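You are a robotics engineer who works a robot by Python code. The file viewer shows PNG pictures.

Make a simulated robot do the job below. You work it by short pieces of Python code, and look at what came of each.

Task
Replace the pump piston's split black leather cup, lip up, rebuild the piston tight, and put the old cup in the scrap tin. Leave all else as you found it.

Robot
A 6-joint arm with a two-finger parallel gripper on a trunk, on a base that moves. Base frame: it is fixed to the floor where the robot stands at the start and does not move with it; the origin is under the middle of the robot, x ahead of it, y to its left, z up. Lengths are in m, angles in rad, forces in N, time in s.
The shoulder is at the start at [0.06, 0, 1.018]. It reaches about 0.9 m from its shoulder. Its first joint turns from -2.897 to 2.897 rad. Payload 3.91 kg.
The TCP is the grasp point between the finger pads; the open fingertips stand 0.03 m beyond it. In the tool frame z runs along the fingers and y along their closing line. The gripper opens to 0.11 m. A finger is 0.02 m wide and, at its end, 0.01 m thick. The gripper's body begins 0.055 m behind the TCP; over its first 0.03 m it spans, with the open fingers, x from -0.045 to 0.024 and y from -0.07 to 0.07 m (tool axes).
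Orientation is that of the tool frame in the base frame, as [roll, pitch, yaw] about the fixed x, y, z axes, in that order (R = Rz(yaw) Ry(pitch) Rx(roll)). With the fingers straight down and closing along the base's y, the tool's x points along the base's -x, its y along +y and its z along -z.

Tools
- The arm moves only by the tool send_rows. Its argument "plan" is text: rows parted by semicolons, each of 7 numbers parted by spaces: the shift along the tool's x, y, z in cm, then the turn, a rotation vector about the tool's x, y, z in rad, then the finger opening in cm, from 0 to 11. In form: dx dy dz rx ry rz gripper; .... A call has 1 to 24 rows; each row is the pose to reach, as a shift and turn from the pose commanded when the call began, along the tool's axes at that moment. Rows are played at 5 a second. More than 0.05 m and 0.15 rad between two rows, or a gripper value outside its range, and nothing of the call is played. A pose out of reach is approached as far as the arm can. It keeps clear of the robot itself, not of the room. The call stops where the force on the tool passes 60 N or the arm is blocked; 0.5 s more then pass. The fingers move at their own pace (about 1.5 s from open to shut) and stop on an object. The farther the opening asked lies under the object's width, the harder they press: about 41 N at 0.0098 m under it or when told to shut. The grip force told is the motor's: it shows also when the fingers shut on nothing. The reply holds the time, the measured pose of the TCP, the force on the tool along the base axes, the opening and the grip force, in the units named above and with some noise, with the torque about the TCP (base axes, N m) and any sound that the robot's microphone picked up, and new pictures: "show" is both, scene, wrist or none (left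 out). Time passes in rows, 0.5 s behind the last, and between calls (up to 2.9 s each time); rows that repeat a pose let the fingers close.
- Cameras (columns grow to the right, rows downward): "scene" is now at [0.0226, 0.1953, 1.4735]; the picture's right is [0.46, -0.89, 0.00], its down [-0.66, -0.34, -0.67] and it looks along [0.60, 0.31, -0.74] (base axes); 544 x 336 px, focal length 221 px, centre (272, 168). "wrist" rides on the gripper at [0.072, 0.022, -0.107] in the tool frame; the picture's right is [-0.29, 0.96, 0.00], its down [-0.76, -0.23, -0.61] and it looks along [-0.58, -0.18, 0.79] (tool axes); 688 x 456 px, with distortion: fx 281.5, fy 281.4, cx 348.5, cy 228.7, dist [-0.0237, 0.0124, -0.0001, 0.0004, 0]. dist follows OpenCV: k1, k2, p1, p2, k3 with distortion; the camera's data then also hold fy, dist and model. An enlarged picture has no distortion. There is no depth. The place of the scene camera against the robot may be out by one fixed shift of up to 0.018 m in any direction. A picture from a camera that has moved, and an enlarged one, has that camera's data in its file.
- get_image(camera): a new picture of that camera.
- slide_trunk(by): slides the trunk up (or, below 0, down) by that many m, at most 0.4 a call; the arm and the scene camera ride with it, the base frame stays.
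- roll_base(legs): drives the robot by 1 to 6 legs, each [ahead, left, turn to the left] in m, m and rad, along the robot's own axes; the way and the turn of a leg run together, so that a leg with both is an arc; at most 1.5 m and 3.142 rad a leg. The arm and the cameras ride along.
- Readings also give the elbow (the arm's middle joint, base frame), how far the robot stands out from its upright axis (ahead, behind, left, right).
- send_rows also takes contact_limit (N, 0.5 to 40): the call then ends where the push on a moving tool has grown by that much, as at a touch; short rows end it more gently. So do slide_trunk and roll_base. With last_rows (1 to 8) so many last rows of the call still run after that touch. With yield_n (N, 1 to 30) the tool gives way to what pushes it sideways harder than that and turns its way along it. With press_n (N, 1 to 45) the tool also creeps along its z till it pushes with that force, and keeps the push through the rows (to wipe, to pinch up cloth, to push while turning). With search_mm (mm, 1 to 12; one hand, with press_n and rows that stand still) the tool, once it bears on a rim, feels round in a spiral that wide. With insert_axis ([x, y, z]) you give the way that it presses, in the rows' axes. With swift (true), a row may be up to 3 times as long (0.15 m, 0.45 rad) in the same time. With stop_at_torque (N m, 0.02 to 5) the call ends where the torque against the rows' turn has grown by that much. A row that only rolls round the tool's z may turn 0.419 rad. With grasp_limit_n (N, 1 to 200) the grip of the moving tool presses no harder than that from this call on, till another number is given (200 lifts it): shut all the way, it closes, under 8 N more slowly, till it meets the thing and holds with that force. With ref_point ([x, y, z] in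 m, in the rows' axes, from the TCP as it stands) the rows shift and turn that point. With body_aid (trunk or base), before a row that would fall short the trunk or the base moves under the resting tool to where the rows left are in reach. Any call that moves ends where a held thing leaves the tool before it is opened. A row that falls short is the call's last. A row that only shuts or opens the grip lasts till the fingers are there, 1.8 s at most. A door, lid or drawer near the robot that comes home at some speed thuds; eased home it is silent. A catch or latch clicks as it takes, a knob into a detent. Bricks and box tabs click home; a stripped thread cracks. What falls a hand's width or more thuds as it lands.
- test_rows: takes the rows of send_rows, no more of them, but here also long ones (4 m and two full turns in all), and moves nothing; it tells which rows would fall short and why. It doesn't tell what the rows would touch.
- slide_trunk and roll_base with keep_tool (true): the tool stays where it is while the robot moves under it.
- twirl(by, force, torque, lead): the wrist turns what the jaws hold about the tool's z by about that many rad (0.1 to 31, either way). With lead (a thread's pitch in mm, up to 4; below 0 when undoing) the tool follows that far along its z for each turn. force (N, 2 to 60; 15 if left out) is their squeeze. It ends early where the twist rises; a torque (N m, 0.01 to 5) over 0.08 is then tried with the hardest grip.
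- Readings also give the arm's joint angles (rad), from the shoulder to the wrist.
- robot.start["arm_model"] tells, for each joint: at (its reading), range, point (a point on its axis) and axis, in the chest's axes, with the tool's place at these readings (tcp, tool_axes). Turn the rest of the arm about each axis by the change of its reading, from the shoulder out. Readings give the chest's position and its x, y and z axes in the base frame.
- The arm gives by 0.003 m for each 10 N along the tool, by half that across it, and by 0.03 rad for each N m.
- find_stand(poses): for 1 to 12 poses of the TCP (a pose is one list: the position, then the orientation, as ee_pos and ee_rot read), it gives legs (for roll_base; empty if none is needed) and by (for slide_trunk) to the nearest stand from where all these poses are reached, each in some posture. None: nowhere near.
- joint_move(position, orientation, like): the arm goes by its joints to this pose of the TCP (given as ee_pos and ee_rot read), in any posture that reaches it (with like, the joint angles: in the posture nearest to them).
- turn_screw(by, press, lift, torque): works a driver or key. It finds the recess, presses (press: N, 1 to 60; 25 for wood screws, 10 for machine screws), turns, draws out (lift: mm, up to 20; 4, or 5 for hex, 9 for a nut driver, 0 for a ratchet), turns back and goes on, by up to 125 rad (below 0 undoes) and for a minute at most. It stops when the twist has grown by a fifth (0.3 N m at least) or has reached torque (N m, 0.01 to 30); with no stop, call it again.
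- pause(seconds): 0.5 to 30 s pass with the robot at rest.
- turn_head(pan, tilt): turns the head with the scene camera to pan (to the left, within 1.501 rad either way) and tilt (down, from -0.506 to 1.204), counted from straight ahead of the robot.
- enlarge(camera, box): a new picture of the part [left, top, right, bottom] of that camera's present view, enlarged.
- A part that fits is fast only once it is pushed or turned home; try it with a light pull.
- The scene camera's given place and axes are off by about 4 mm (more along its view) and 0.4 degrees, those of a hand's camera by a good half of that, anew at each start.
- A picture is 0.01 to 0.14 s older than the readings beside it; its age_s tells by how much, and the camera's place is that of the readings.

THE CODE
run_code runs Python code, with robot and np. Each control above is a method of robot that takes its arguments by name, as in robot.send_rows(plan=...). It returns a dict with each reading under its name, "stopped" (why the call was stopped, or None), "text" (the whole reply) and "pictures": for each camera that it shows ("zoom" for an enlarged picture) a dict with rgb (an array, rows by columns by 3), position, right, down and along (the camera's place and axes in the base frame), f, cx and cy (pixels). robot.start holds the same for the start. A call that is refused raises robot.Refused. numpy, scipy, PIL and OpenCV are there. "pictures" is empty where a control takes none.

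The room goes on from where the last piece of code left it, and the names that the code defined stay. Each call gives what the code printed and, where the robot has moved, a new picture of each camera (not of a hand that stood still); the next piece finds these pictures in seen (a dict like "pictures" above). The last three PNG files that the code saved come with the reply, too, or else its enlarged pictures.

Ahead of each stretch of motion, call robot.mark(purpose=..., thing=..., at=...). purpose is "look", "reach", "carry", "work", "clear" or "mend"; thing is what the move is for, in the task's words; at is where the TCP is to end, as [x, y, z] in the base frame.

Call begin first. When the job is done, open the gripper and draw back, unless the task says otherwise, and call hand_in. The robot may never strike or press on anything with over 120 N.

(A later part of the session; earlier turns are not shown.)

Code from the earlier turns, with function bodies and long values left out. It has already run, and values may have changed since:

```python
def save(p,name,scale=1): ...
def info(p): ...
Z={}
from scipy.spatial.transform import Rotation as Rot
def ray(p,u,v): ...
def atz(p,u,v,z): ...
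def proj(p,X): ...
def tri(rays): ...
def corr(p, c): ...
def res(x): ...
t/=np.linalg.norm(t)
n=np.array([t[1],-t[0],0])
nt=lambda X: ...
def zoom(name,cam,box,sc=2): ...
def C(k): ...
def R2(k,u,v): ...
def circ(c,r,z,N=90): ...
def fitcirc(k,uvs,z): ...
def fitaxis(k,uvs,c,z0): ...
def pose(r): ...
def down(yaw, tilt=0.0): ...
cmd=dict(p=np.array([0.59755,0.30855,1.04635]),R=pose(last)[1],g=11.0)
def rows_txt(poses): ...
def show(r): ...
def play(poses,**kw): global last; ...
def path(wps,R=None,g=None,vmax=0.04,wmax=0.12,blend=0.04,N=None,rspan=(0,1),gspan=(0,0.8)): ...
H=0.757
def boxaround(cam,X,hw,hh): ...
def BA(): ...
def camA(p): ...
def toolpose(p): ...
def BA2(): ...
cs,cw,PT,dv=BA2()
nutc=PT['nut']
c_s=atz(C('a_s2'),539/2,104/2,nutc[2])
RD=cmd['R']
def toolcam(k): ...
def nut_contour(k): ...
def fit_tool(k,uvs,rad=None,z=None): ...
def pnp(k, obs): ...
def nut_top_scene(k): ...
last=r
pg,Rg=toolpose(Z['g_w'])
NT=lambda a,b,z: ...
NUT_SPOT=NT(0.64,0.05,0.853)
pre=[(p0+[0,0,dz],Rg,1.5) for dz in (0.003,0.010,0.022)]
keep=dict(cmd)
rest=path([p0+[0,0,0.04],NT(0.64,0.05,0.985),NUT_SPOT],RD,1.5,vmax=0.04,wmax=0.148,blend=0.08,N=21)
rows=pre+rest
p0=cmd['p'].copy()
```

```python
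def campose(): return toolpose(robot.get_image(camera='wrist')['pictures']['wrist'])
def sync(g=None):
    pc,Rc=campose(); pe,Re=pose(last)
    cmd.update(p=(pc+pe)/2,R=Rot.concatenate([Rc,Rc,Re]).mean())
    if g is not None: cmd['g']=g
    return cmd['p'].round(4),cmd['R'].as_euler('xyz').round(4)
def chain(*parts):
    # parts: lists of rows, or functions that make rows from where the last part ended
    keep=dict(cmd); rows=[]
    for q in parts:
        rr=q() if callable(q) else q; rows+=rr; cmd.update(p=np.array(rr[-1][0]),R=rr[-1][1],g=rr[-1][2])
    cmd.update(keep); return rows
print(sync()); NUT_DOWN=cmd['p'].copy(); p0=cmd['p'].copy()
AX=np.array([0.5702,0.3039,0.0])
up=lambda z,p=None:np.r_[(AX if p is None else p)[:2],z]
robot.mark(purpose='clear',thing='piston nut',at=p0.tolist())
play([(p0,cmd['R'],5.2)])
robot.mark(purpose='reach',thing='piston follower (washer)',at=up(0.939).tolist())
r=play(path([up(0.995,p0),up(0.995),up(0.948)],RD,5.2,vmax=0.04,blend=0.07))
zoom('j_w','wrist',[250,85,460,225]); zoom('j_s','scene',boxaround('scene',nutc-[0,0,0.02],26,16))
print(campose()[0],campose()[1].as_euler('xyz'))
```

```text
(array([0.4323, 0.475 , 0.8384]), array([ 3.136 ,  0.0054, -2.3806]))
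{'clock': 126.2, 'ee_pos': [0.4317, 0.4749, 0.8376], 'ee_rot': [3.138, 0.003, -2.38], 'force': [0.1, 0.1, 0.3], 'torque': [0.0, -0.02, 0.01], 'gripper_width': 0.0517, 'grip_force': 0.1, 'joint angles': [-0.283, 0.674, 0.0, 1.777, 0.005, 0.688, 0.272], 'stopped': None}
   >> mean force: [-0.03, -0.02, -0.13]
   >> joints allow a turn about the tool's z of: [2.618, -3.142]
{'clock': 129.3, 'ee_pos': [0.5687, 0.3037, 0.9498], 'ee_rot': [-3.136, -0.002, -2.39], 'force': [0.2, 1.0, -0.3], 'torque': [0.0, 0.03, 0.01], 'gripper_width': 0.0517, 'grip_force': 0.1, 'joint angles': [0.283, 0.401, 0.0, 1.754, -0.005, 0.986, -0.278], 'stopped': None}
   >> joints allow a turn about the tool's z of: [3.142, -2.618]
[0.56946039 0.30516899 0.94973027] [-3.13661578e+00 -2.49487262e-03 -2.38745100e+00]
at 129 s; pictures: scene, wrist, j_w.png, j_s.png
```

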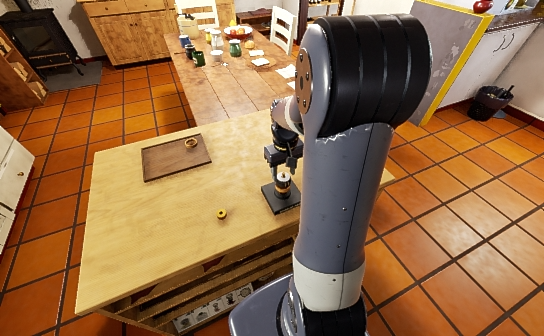

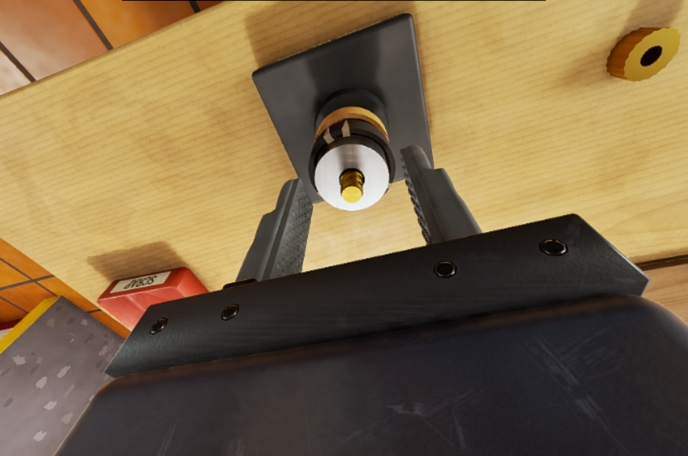

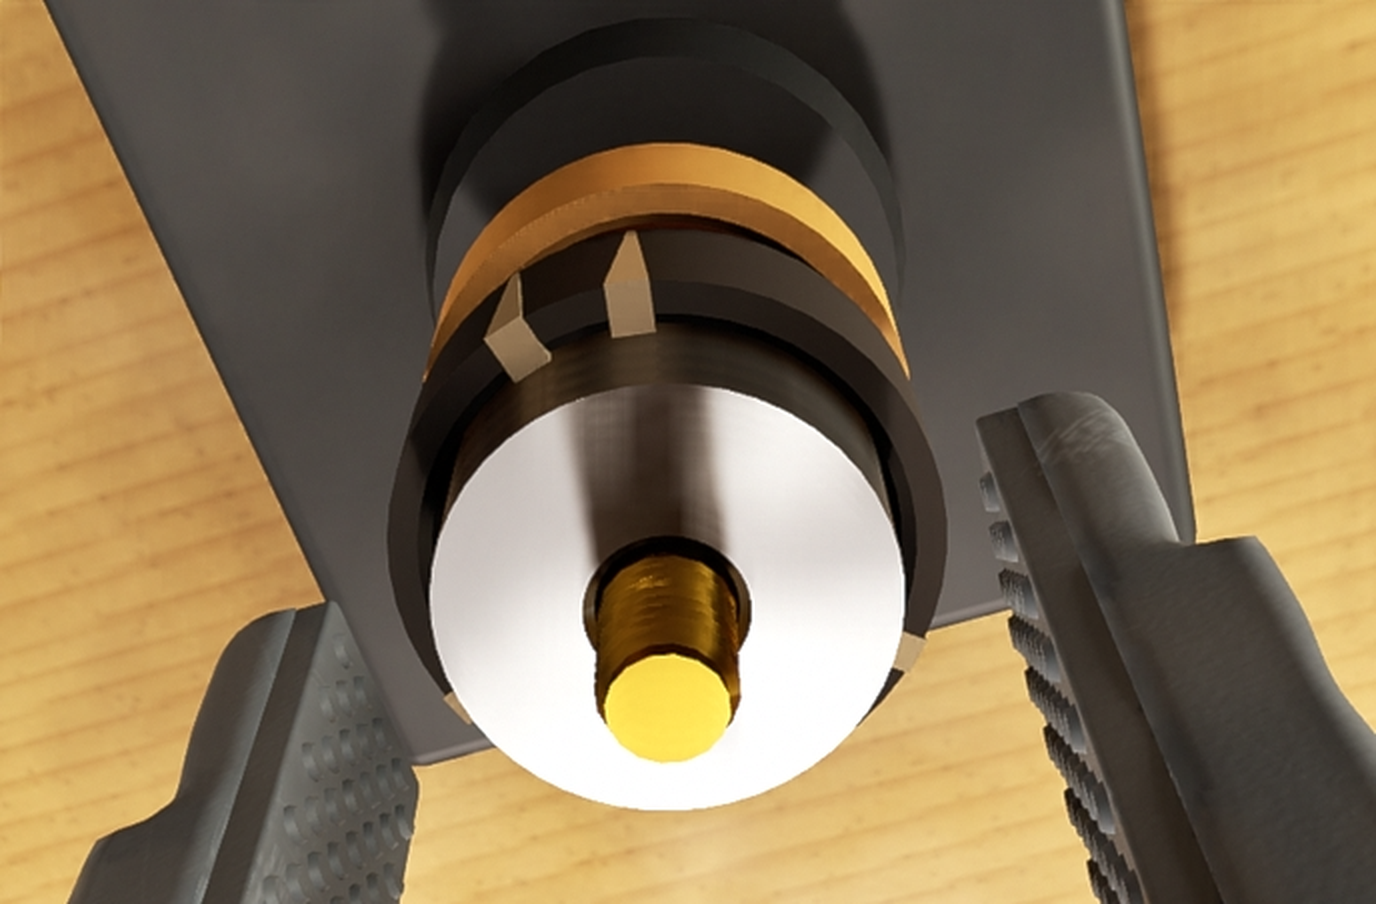

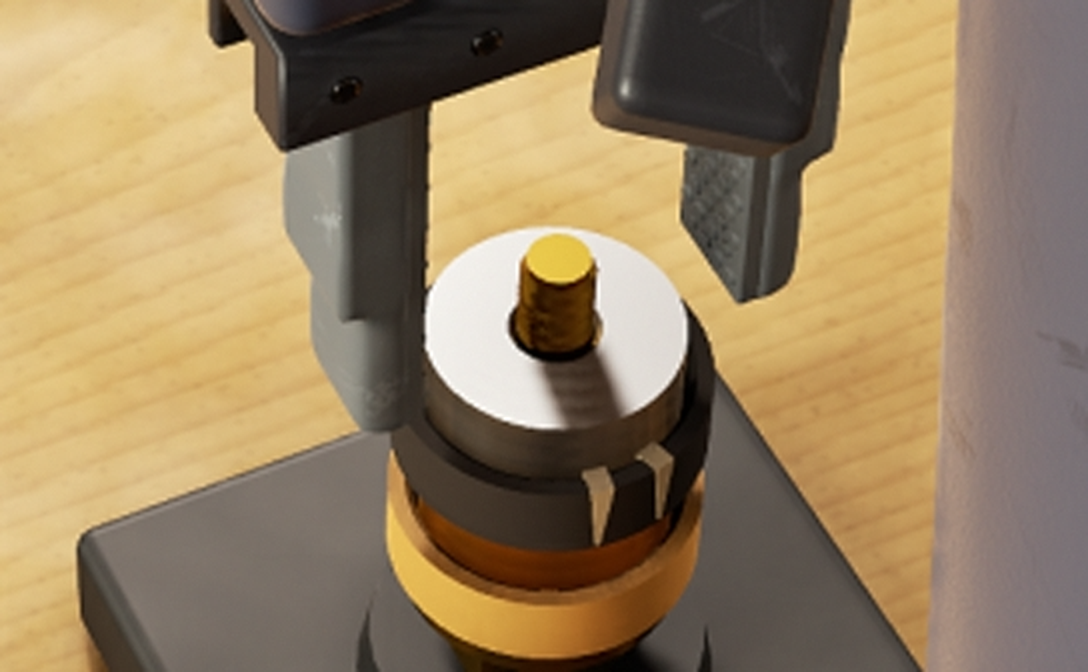

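```python
def refine(k,cam,c,rad,z,angs,w=5):
    # sub-pixel edge points near the projected circle
    from scipy.ndimage import map_coordinates,gaussian_filter
    im=gaussian_filter(Z[k]['rgb'].astype(float),(0.7,0.7,0)); out=[]
    for a in angs:
        e=np.array([np.cos(a),np.sin(a),0]); X=np.r_[c[:2],z]+rad*e
        u=proj(cam,X)[0]; tg=proj(cam,X+1e-4*np.array([-e[1],e[0],0]))[0]-u; d=np.array([tg[1],-tg[0]]); d/=np.linalg.norm(d)
        s=np.arange(-w,w+.01,0.2); P=u+s[:,None]*d
        pr=np.array([map_coordinates(im[...,c_],[P[:,1],P[:,0]],order=1) for c_ in range(3)])
        gr=np.convolve(np.linalg.norm(np.gradient(pr,axis=1),axis=0),np.ones(5),'same'); out.append((P[gr.argmax()]+.25)*2)
    return out
uv=[(429,600),(460,490),(550,408),(665,383),(780,409),(870,490),(905,600),(870,710),(780,788),(670,810),(555,788),(465,712)]
for rad in (0.020,0.0202): print(fit_tool('j_w',uv,rad=rad))
x=fit_tool('j_w',uv,rad=0.02)[0]/1000
uv2=refine('j_w',toolcam('j_w'),x,0.02,x[2],np.linspace(0,6.2,40)); print(fit_tool('j_w',uv2,rad=0.02))
print('rod top',atz(toolcam('j_w'),668/2,708/2,x[2]-0.016),fit_tool('j_w',[(605,708),(731,708),(668,654),(668,762)],z=x[2]-0.016))
print('hole',fit_tool('j_w',[(583,612),(750,610),(667,535),(605,560),(730,561)],z=x[2]))
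print('cup lip',fit_tool('j_w',[(388,540),(405,445),(450,370),(560,298),(700,282),(800,312),(900,400),(947,535),(935,615),(405,630)],rad=0.025))
print(pnp('j_w',[('c1top',630,308),('c2top',518,349)]))
ft=0.9165; c_s=atz(C('j_s'),556/2,328/2,ft); print(c_s)
print('foll',fitaxis('j_s',[(424,328),(688,328),(556,226),(556,430)],c_s,0.9))
print('rod',fitaxis('j_s',[(525,258),(592,258),(558,233),(558,284)],c_s,0.93))
print('cup top',fitaxis('j_s',[(420,440),(480,484),(550,496),(630,482),(690,437),(714,370)],c_s,0.9))
print('cup bot',fitaxis('j_s',[(400,470),(450,525),(540,551),(630,537),(690,490)],c_s,0.9))
print('low top',fitaxis('j_s',[(388,490),(420,560),(490,599),(550,607),(640,583),(703,497)],c_s,0.9))
```

```text
(array([ 0.43, -0.97, 29.76]), np.float64(0.24))
(array([-0.26, -1.16, 31.13]), np.float64(0.24))
(array([ 0.25, -0.97, 30.3 ]), np.float64(0.12))
rod top [ 0.00073133 -0.00081179  0.01376   ] (array([ 0.69, -0.87,  4.83]), np.float64(0.03))
hole (array([ 0.63, -0.89,  7.03]), np.float64(0.01))
cup lip (array([-0.38, -1.16, 41.36]), np.float64(0.26))
(array([0.5676, 0.304 , 0.9519]), np.float64(0.2))
[0.57015515 0.30344338 0.9165    ]
foll (array([0.917 , 0.0203]), np.float64(0.0001))
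rod (array([0.9328, 0.0051]), np.float64(0.0001))
cup top (array([0.9061, 0.0247]), np.float64(0.0005))
cup bot (array([0.8932, 0.0254]), np.float64(0.0005))
low top (array([0.8787, 0.0253]), np.float64(0.0009))
at 129 s; pictures: none, as the robot has not moved
```

```python
tgt=cmd['p']+RD.apply([0.0001,-0.001,0.0083])
robot.mark(purpose='reach',thing='piston follower (washer)',at=tgt.tolist())
r=play(path([tgt],None,4.8)+[(tgt,RD,2.8)])
FOL_GRIP=cmd['p'].copy()
zoom('k_w','wrist',[250,100,460,240]); zoom('k_s','scene',boxaround('scene',nutc-[0,0,0.02],26,16))
print(campose()[0],campose()[1].as_euler('xyz'),FOL_GRIP)
```

```text
{'clock': 130.7, 'ee_pos': [0.5697, 0.3028, 0.9403], 'ee_rot': [-3.136, -0.002, -2.39], 'force': [0.7, 0.4, -0.4], 'torque': [0.02, -0.02, -0.01], 'gripper_width': 0.0404, 'grip_force': 40.8, 'joint angles': [0.284, 0.419, 0.0, 1.761, -0.007, 0.962, -0.278], 'stopped': None}
   >> joints allow a turn about the tool's z of: [3.142, -2.618]
[0.56971655 0.304162   0.94089464] [-3.13728056e+00 -1.39546757e-03 -2.38802848e+00] [0.57081405 0.30310443 0.9397    ]
at 131 s; pictures: scene, wrist, k_w.png, k_s.png
```

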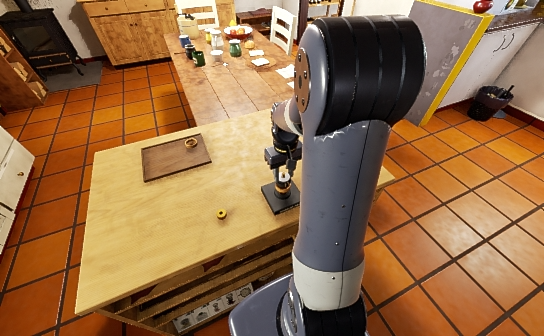

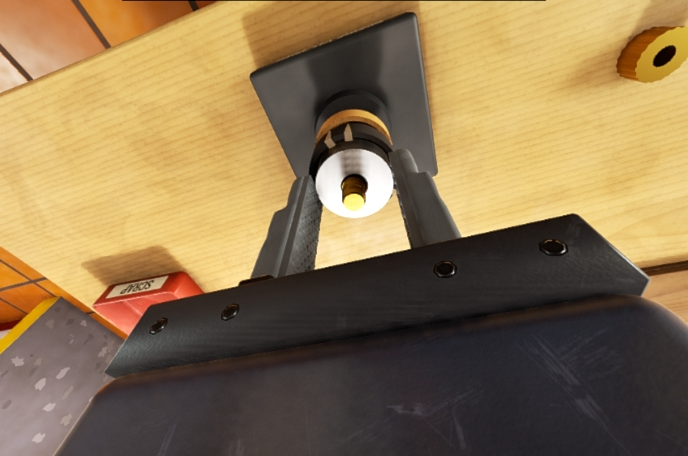

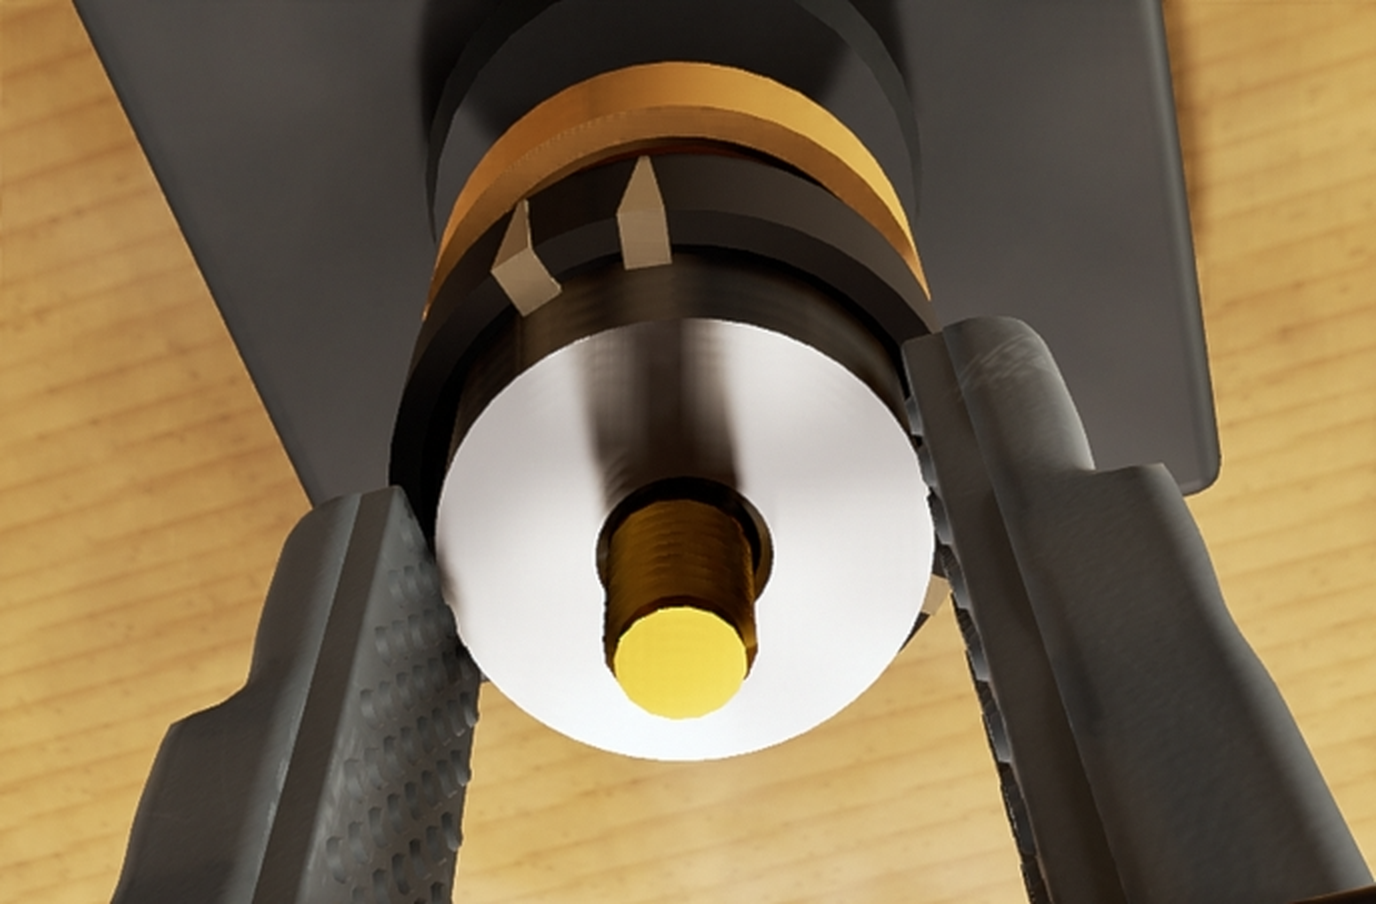

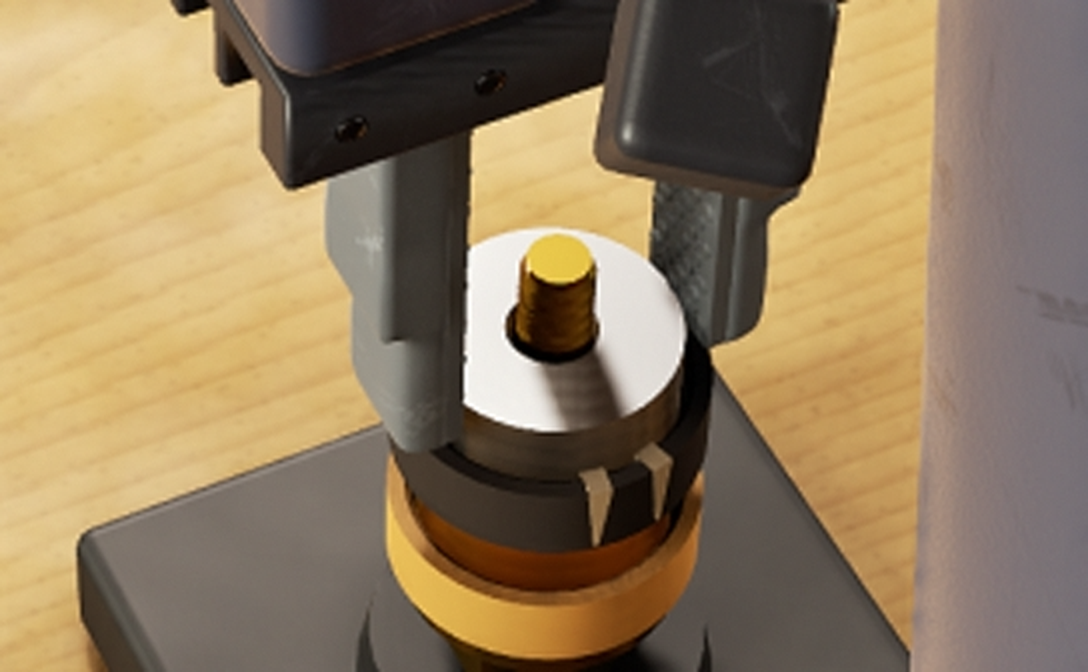

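```python
FOL_SPOT=NT(0.64,-0.025,0.855)
robot.mark(purpose='carry',thing='piston follower (washer)',at=up(0.845,FOL_SPOT).tolist())
r=play(path([cmd['p']+[0,0,0.048]],vmax=0.012))
zoom('l_w','wrist',[250,90,460,230]); zoom('l_s','scene',boxaround('scene',nutc,34,21))
print(campose()[0],campose()[1].as_euler('xyz'))
```

```text
{'clock': 132.2, 'ee_pos': [0.5708, 0.3029, 0.9894], 'ee_rot': [-3.136, -0.003, -2.39], 'force': [-0.1, -0.8, -2.8], 'torque': [-0.03, 0.02, -0.03], 'gripper_width': 0.0403, 'grip_force': 40.9, 'joint angles': [0.288, 0.339, 0.0, 1.696, -0.007, 1.108, -0.281], 'stopped': None}
   >> joints allow a turn about the tool's z of: [3.142, -2.618]
[0.56943928 0.30328134 0.98979592] [-3.13692424 -0.00426628 -2.38865939]
at 132 s; pictures: scene, wrist, l_w.png, l_s.png
```

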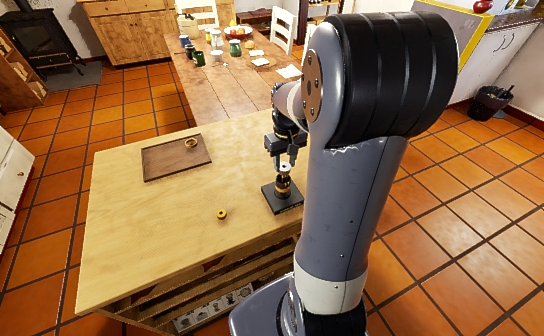

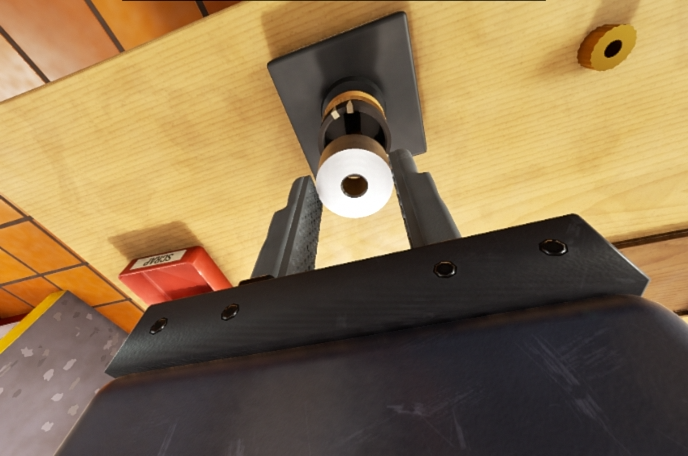

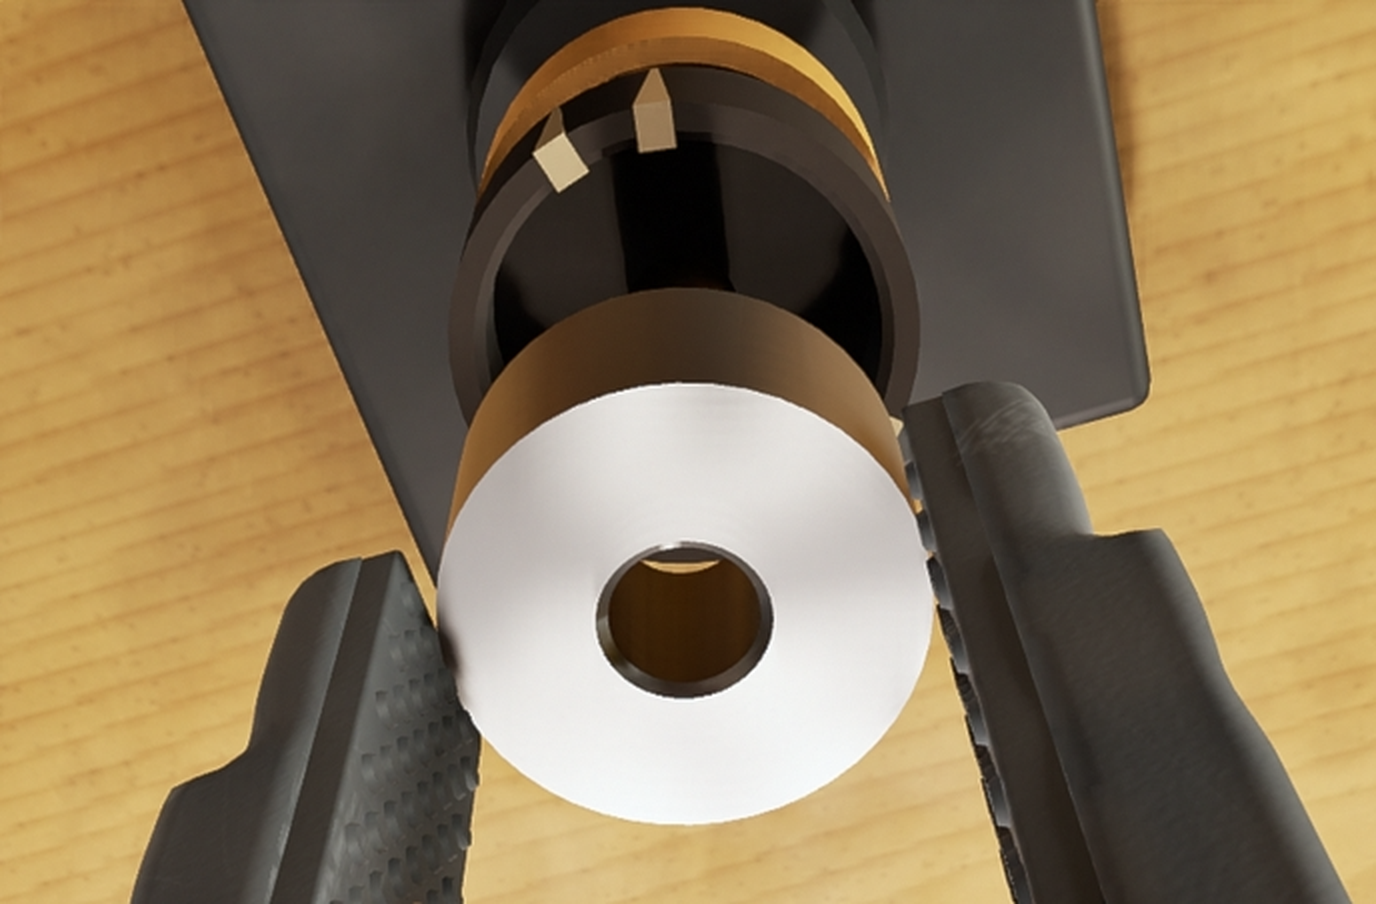

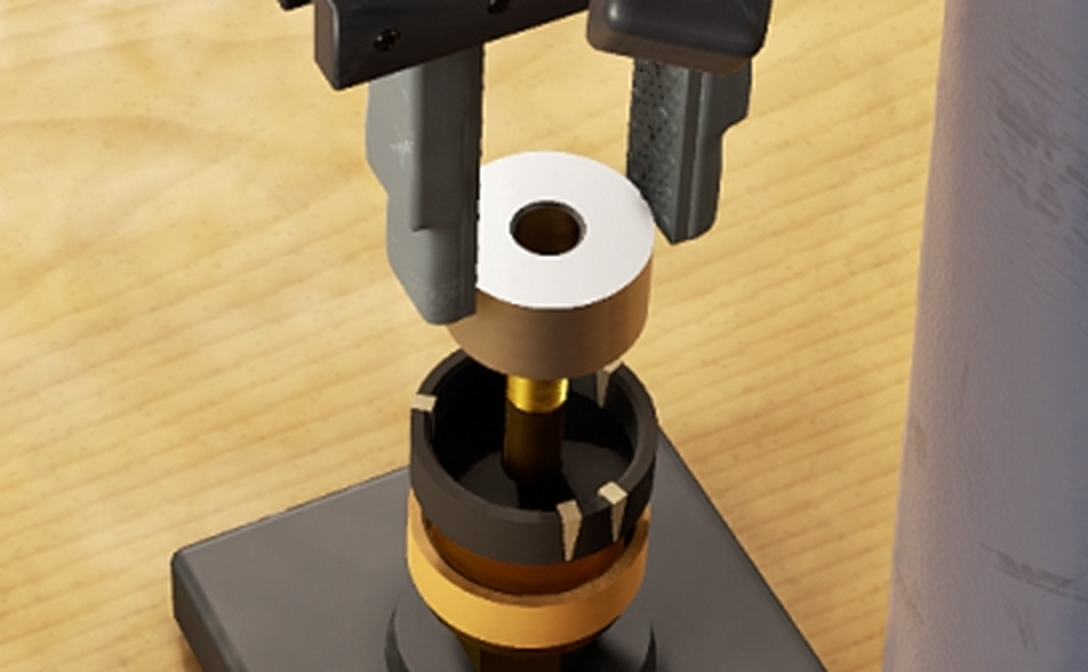

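```python
FOL_SPOT=NT(0.64,-0.03,0.852)
r=play(path([up(1.0,FOL_SPOT),FOL_SPOT],vmax=0.035,blend=0.08))
p0=cmd['p'].copy()
r=play([(p0-[0,0,0.0015*i],RD,2.8) for i in range(1,13)],contact_limit=3)
print(campose()[0])
zoom('m_w','wrist',[250,90,460,230]); zoom('m_s','scene',boxaround('scene',cmd['p']-[0,0,0.03],30,19))
```

```text
{'clock': 134.7, 'ee_pos': [0.4861, 0.4156, 0.8514], 'ee_rot': [-3.136, -0.003, -2.39], 'force': [-0.4, -0.5, -2.6], 'torque': [-0.03, -0.01, 0.0], 'gripper_width': 0.0403, 'grip_force': 40.7, 'joint angles': [-0.084, 0.614, 0.0, 1.82, -0.007, 0.709, 0.091], 'stopped': None}
   >> joints allow a turn about the tool's z of: [2.793, -2.967]
{'clock': 136.2, 'ee_pos': [0.4855, 0.4164, 0.8478], 'ee_rot': [-3.136, -0.003, -2.39], 'force': [-0.1, 0.6, -1.3], 'torque': [0.06, 0.0, 0.01], 'gripper_width': 0.0403, 'grip_force': 40.7, 'joint angles': [-0.084, 0.625, 0.0, 1.82, -0.007, 0.7, 0.091], 'stopped': "stopped in row 5: the force on the tool changed by as much as was asked; the commanded pose now lies on the row's line, as far along as the tool got"}
   >> joints allow a turn about the tool's z of: [2.793, -2.967]
   >> stopped in row 5: the force on the tool changed by as much as was asked; the commanded pose now lies on the row's line, as far along as the tool got
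[0.48624862 0.41459334 0.84919587]
at 136 s; pictures: scene, wrist, m_w.png, m_s.png
```

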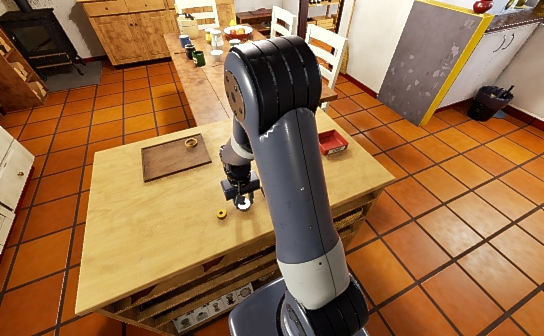

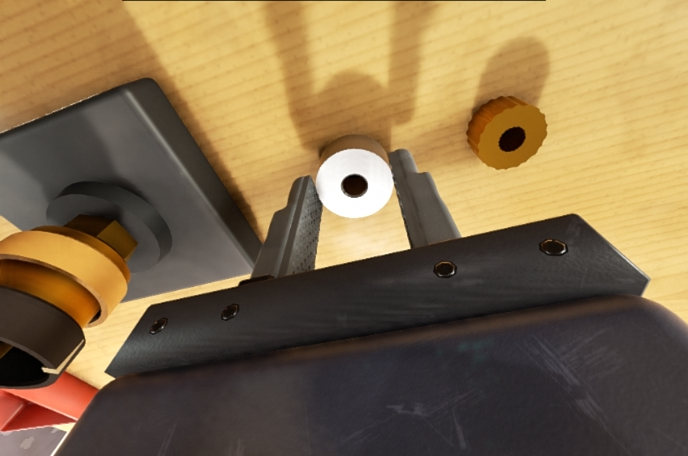

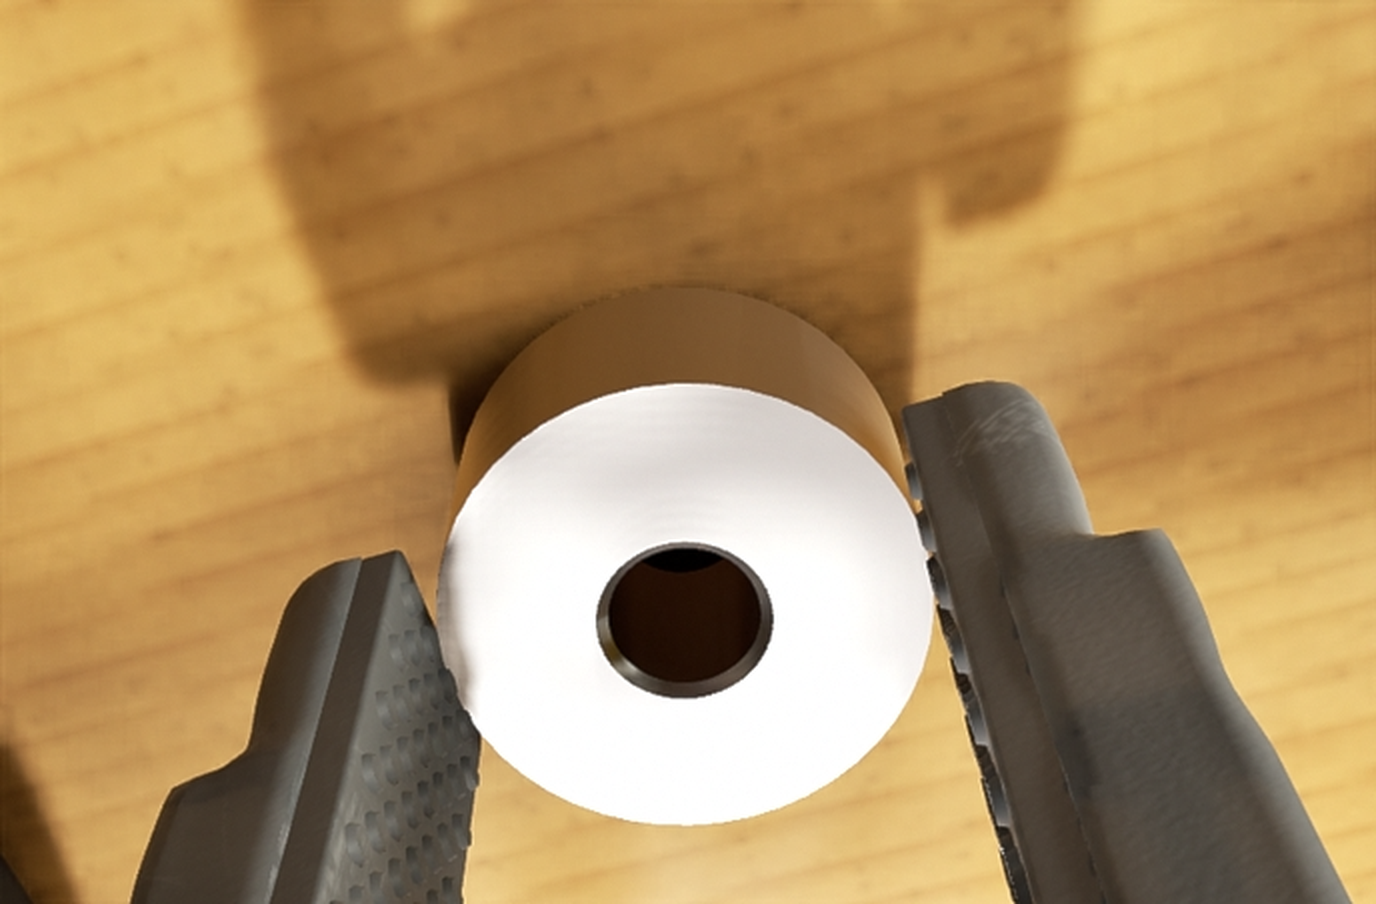

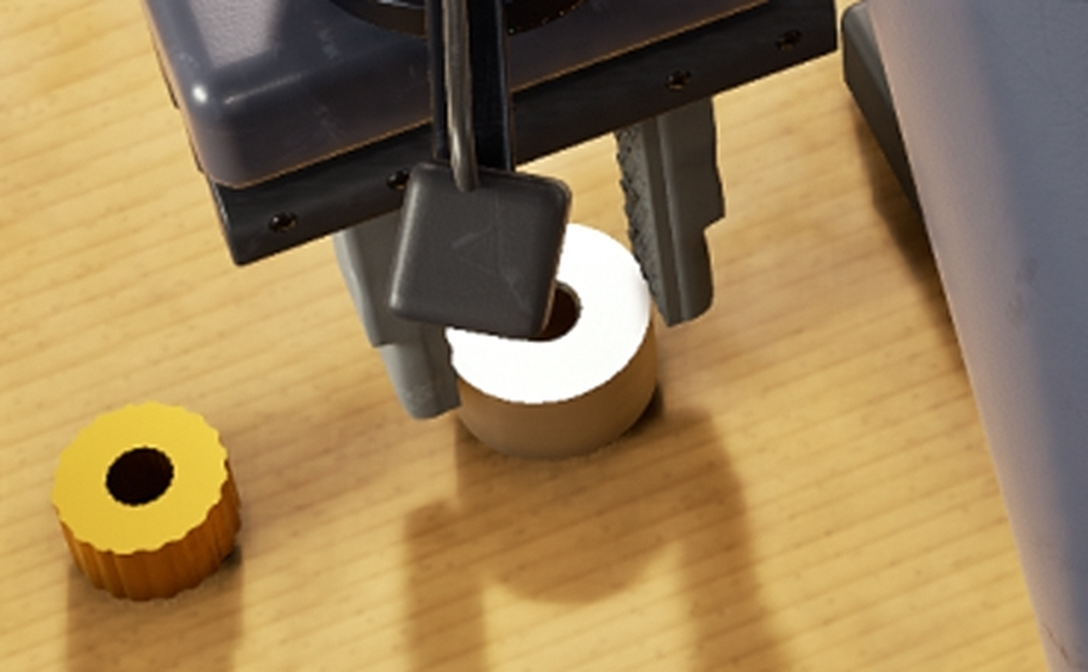

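```python
ZT=0.805
for uv in [(425,597),(826,474),(209,337)]: print('tin bottom',nt(atz(C('h_tin'),uv[0]/2,uv[1]/2,ZT)))
for zz in (0.835,0.84):
    Q=np.array([atz(C('h_tin'),u/2,v/2,zz) for u,v in [(442,499),(857,377),(615,127),(226,234)]]); print([nt(q) for q in Q],Q.mean(0))
cmd.update(p=np.r_[FOL_SPOT[:2],0.8482]); FOL_DOWN=cmd['p'].copy(); p0=cmd['p'].copy()
robot.mark(purpose='clear',thing='piston follower (washer)',at=p0.tolist())
play([(p0,RD,5.5)])
robot.mark(purpose='reach',thing='split black leather cup',at=up(0.9255).tolist())
cmd['R']=Rot.concatenate([campose()[1],pose(last)[1]]).mean()
AXC=np.array([0.5706,0.3032,0])
r=play(path([up(0.995,p0),up(0.995,AXC),up(0.9255,AXC)],RD,6.4,vmax=0.035,blend=0.06,gspan=(0.2,0.7)))
zoom('n_w','wrist',[245,100,465,245]); zoom('n_s','scene',boxaround('scene',nutc-[0,0,0.025],26,16))
print(campose()[0],campose()[1].as_euler('xyz'))
```

```text
tin bottom [ 0.7369 -0.4195  0.805 ]
tin bottom [ 0.7317 -0.5322  0.805 ]
tin bottom [ 0.8395 -0.4224  0.805 ]
[array([ 0.739 , -0.4197,  0.835 ]), array([ 0.733 , -0.5334,  0.835 ]), array([ 0.8375, -0.5377,  0.835 ]), array([ 0.8429, -0.4251,  0.835 ])] [0.9023747  0.19027702 0.835     ]
[array([ 0.7348, -0.416 ,  0.84  ]), array([ 0.7289, -0.5287,  0.84  ]), array([ 0.8325, -0.533 ,  0.84  ]), array([ 0.8379, -0.4213,  0.84  ])] [0.89617308 0.19024964 0.84      ]
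{'clock': 136.8, 'ee_pos': [0.4852, 0.4165, 0.8479], 'ee_rot': [-3.136, -0.003, -2.39], 'force': [-0.3, -1.4, 0.3], 'torque': [0.0, 0.01, 0.05], 'gripper_width': 0.0551, 'grip_force': 0.1, 'joint angles': [-0.084, 0.625, 0.0, 1.82, -0.009, 0.702, 0.093], 'stopped': None}
   >> mean force: [0.27, -0.05, -0.43]
   >> joints allow a turn about the tool's z of: [2.793, -2.967]
{'clock': 139.8, 'ee_pos': [0.5703, 0.3009, 0.9249], 'ee_rot': [3.14, -0.001, -2.381], 'force': [-0.4, 0.3, -0.4], 'torque': [-0.01, -0.03, -0.02], 'gripper_width': 0.0642, 'grip_force': 0.1, 'joint angles': [0.293, 0.449, 0.0, 1.778, 0.002, 0.916, -0.3], 'stopped': None}
   >> joints allow a turn about the tool's z of: [3.316, -2.618]
[0.5706288  0.30176947 0.92637227] [ 3.13926404e+00  3.17791460e-04 -2.37816755e+00]
at 140 s; pictures: scene, wrist, n_w.png, n_s.png
```

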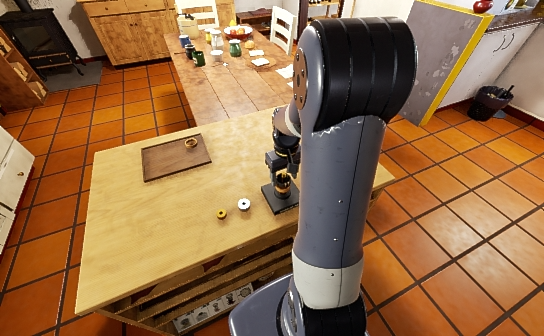

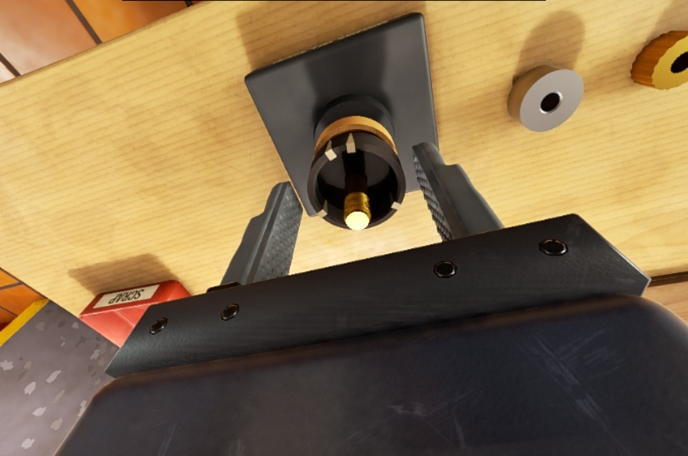

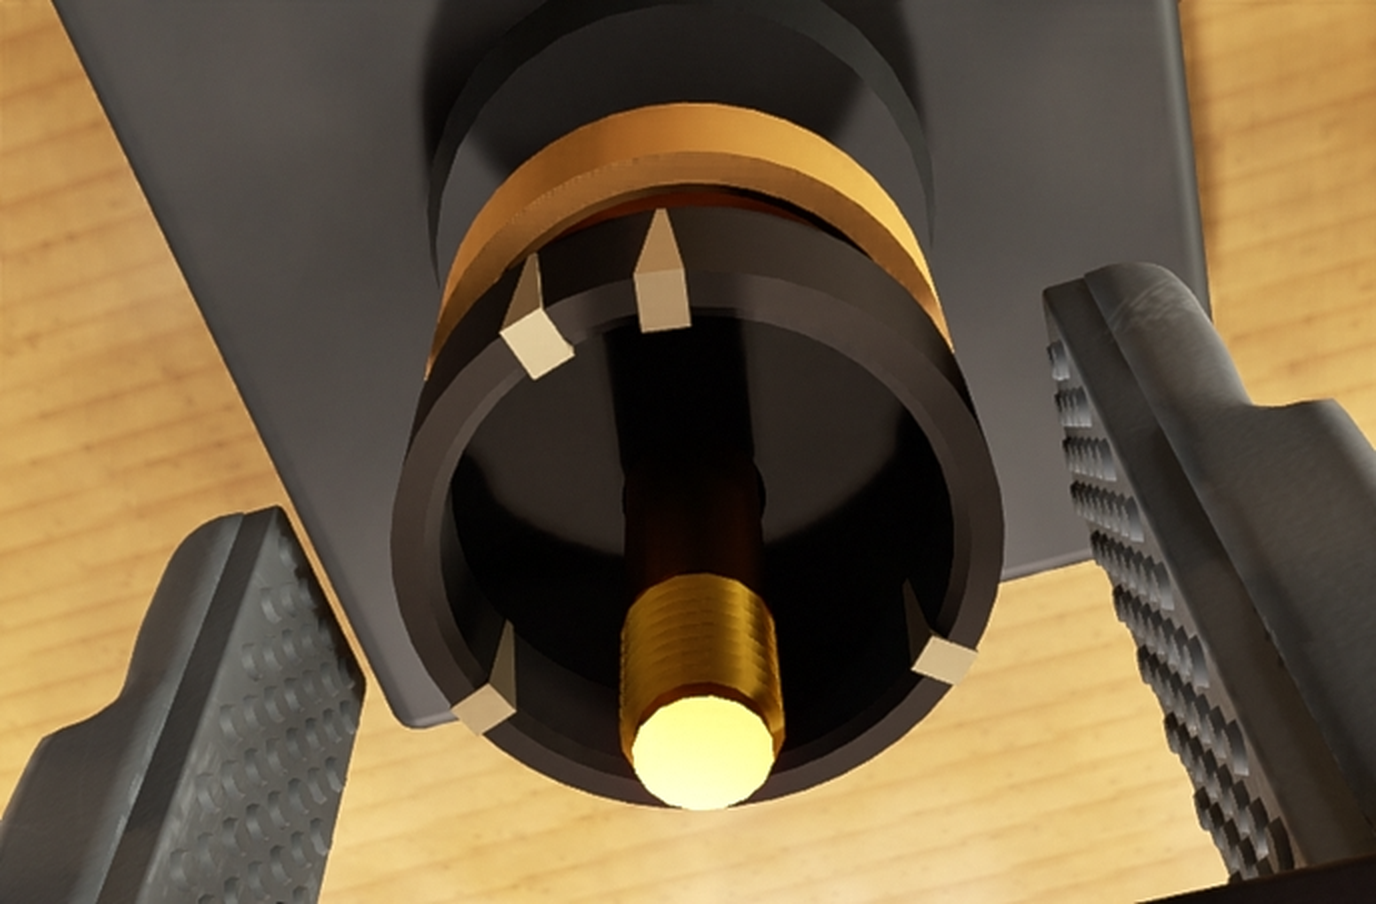

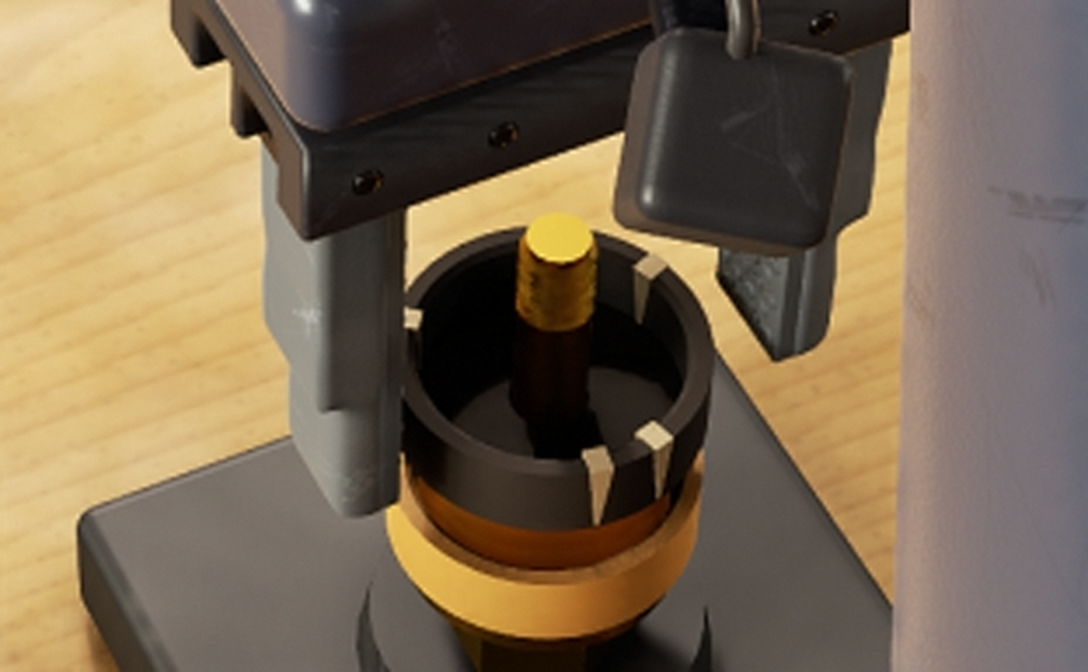

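```python
uv=[(391,550),(410,450),(470,355),(590,283),(750,275),(860,318),(955,410),(1003,540),(990,630),(920,722),(820,787),(590,792),(520,760),(420,660)]
for rad in (0.0248,0.025,0.0252): print(fit_tool('n_w',uv,rad=rad))
print('rod top',[atz(toolcam('n_w'),703/2,753/2,z).round(4) for z in(-0.007,-0.009)])
print(pnp('n_w',[('c1top',663,300),('c2top',537,343),('c3top',945,659)]))
TIN=np.array([0.899,0.190,0.0])
for tilt in (0,0.1,0.2):
    Rt=down(H-0.05,tilt)
    q=robot.test_rows(plan=rows_txt([(up(0.98),RD,4),(up(0.92,TIN),Rt,4),(up(0.84,TIN),Rt,4)])); print(q['text'])
```

```text
(array([-0.06,  1.2 , 17.53]), np.float64(0.69))
(array([-0.62,  1.06, 18.54]), np.float64(0.69))
(array([-1.18,  0.92, 19.54]), np.float64(0.7))
rod top [array([-0.0009,  0.0011, -0.007 ]), array([ 0.0006,  0.0014, -0.009 ])]
(array([0.569 , 0.3019, 0.9291]), np.float64(0.6))
every row is in reach
every row is in reach
every row is in reach
at 140 s; pictures: scene, wrist
```

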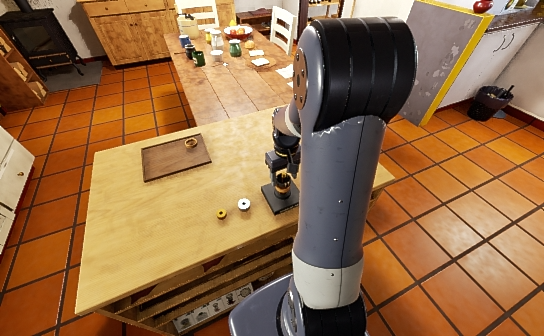

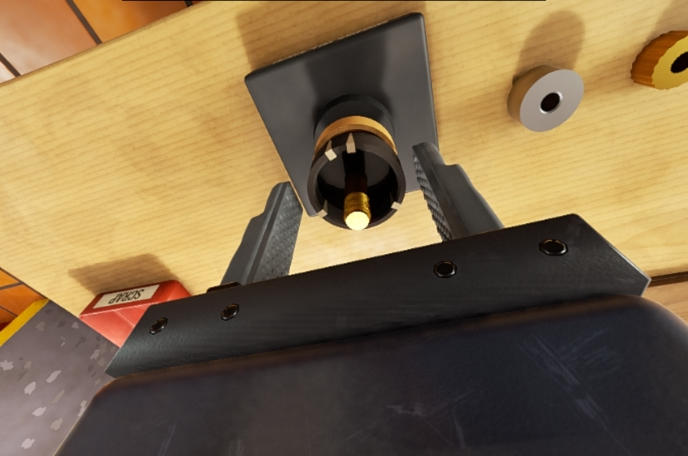

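```python
tgt=cmd['p']+RD.apply([-0.0002,0.0011,0.0])
r=play([(tgt,RD,5.9),(tgt,RD,0.0)],grasp_limit_n=18)
CUP_GRIP=cmd['p'].copy()
zoom('o_w0','wrist',[245,100,465,245])
robot.mark(purpose='carry',thing='split black leather cup',at=up(0.84,TIN).tolist())
if 0.044<r['gripper_width']<0.053:
    r=play(path([cmd['p']+[0,0,0.052]],vmax=0.012))
zoom('o_w','wrist',[245,90,465,235]); zoom('o_s','scene',boxaround('scene',nutc-[0,0,0.01],34,21))
print(campose()[0],campose()[1].as_euler('xyz'))
```

```text
{'clock': 141.1, 'ee_pos': [0.571, 0.3046, 0.9265], 'ee_rot': [-3.14, 0.002, -2.38], 'force': [1.2, -0.5, 1.2], 'torque': [0.04, -0.04, -0.02], 'gripper_width': 0.0502, 'grip_force': 16.3, 'joint angles': [0.286, 0.447, 0.0, 1.775, -0.002, 0.918, -0.291], 'stopped': None}
   >> joints allow a turn about the tool's z of: [3.316, -2.618]
{'clock': 142.7, 'ee_pos': [0.5684, 0.3047, 0.9778], 'ee_rot': [-3.14, 0.0, -2.38], 'force': [-0.2, 0.3, -0.6], 'torque': [0.01, 0.02, -0.04], 'gripper_width': 0.0502, 'grip_force': 15.6, 'joint angles': [0.286, 0.354, 0.0, 1.714, -0.002, 1.075, -0.293], 'stopped': None}
   >> joints allow a turn about the tool's z of: [3.316, -2.618]
[0.56979347 0.30434861 0.97847855] [ 3.14109787e+00 -1.53184655e-03 -2.38028473e+00]
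at 143 s; pictures: scene, wrist, o_w0.png, o_w.png, o_s.png
```

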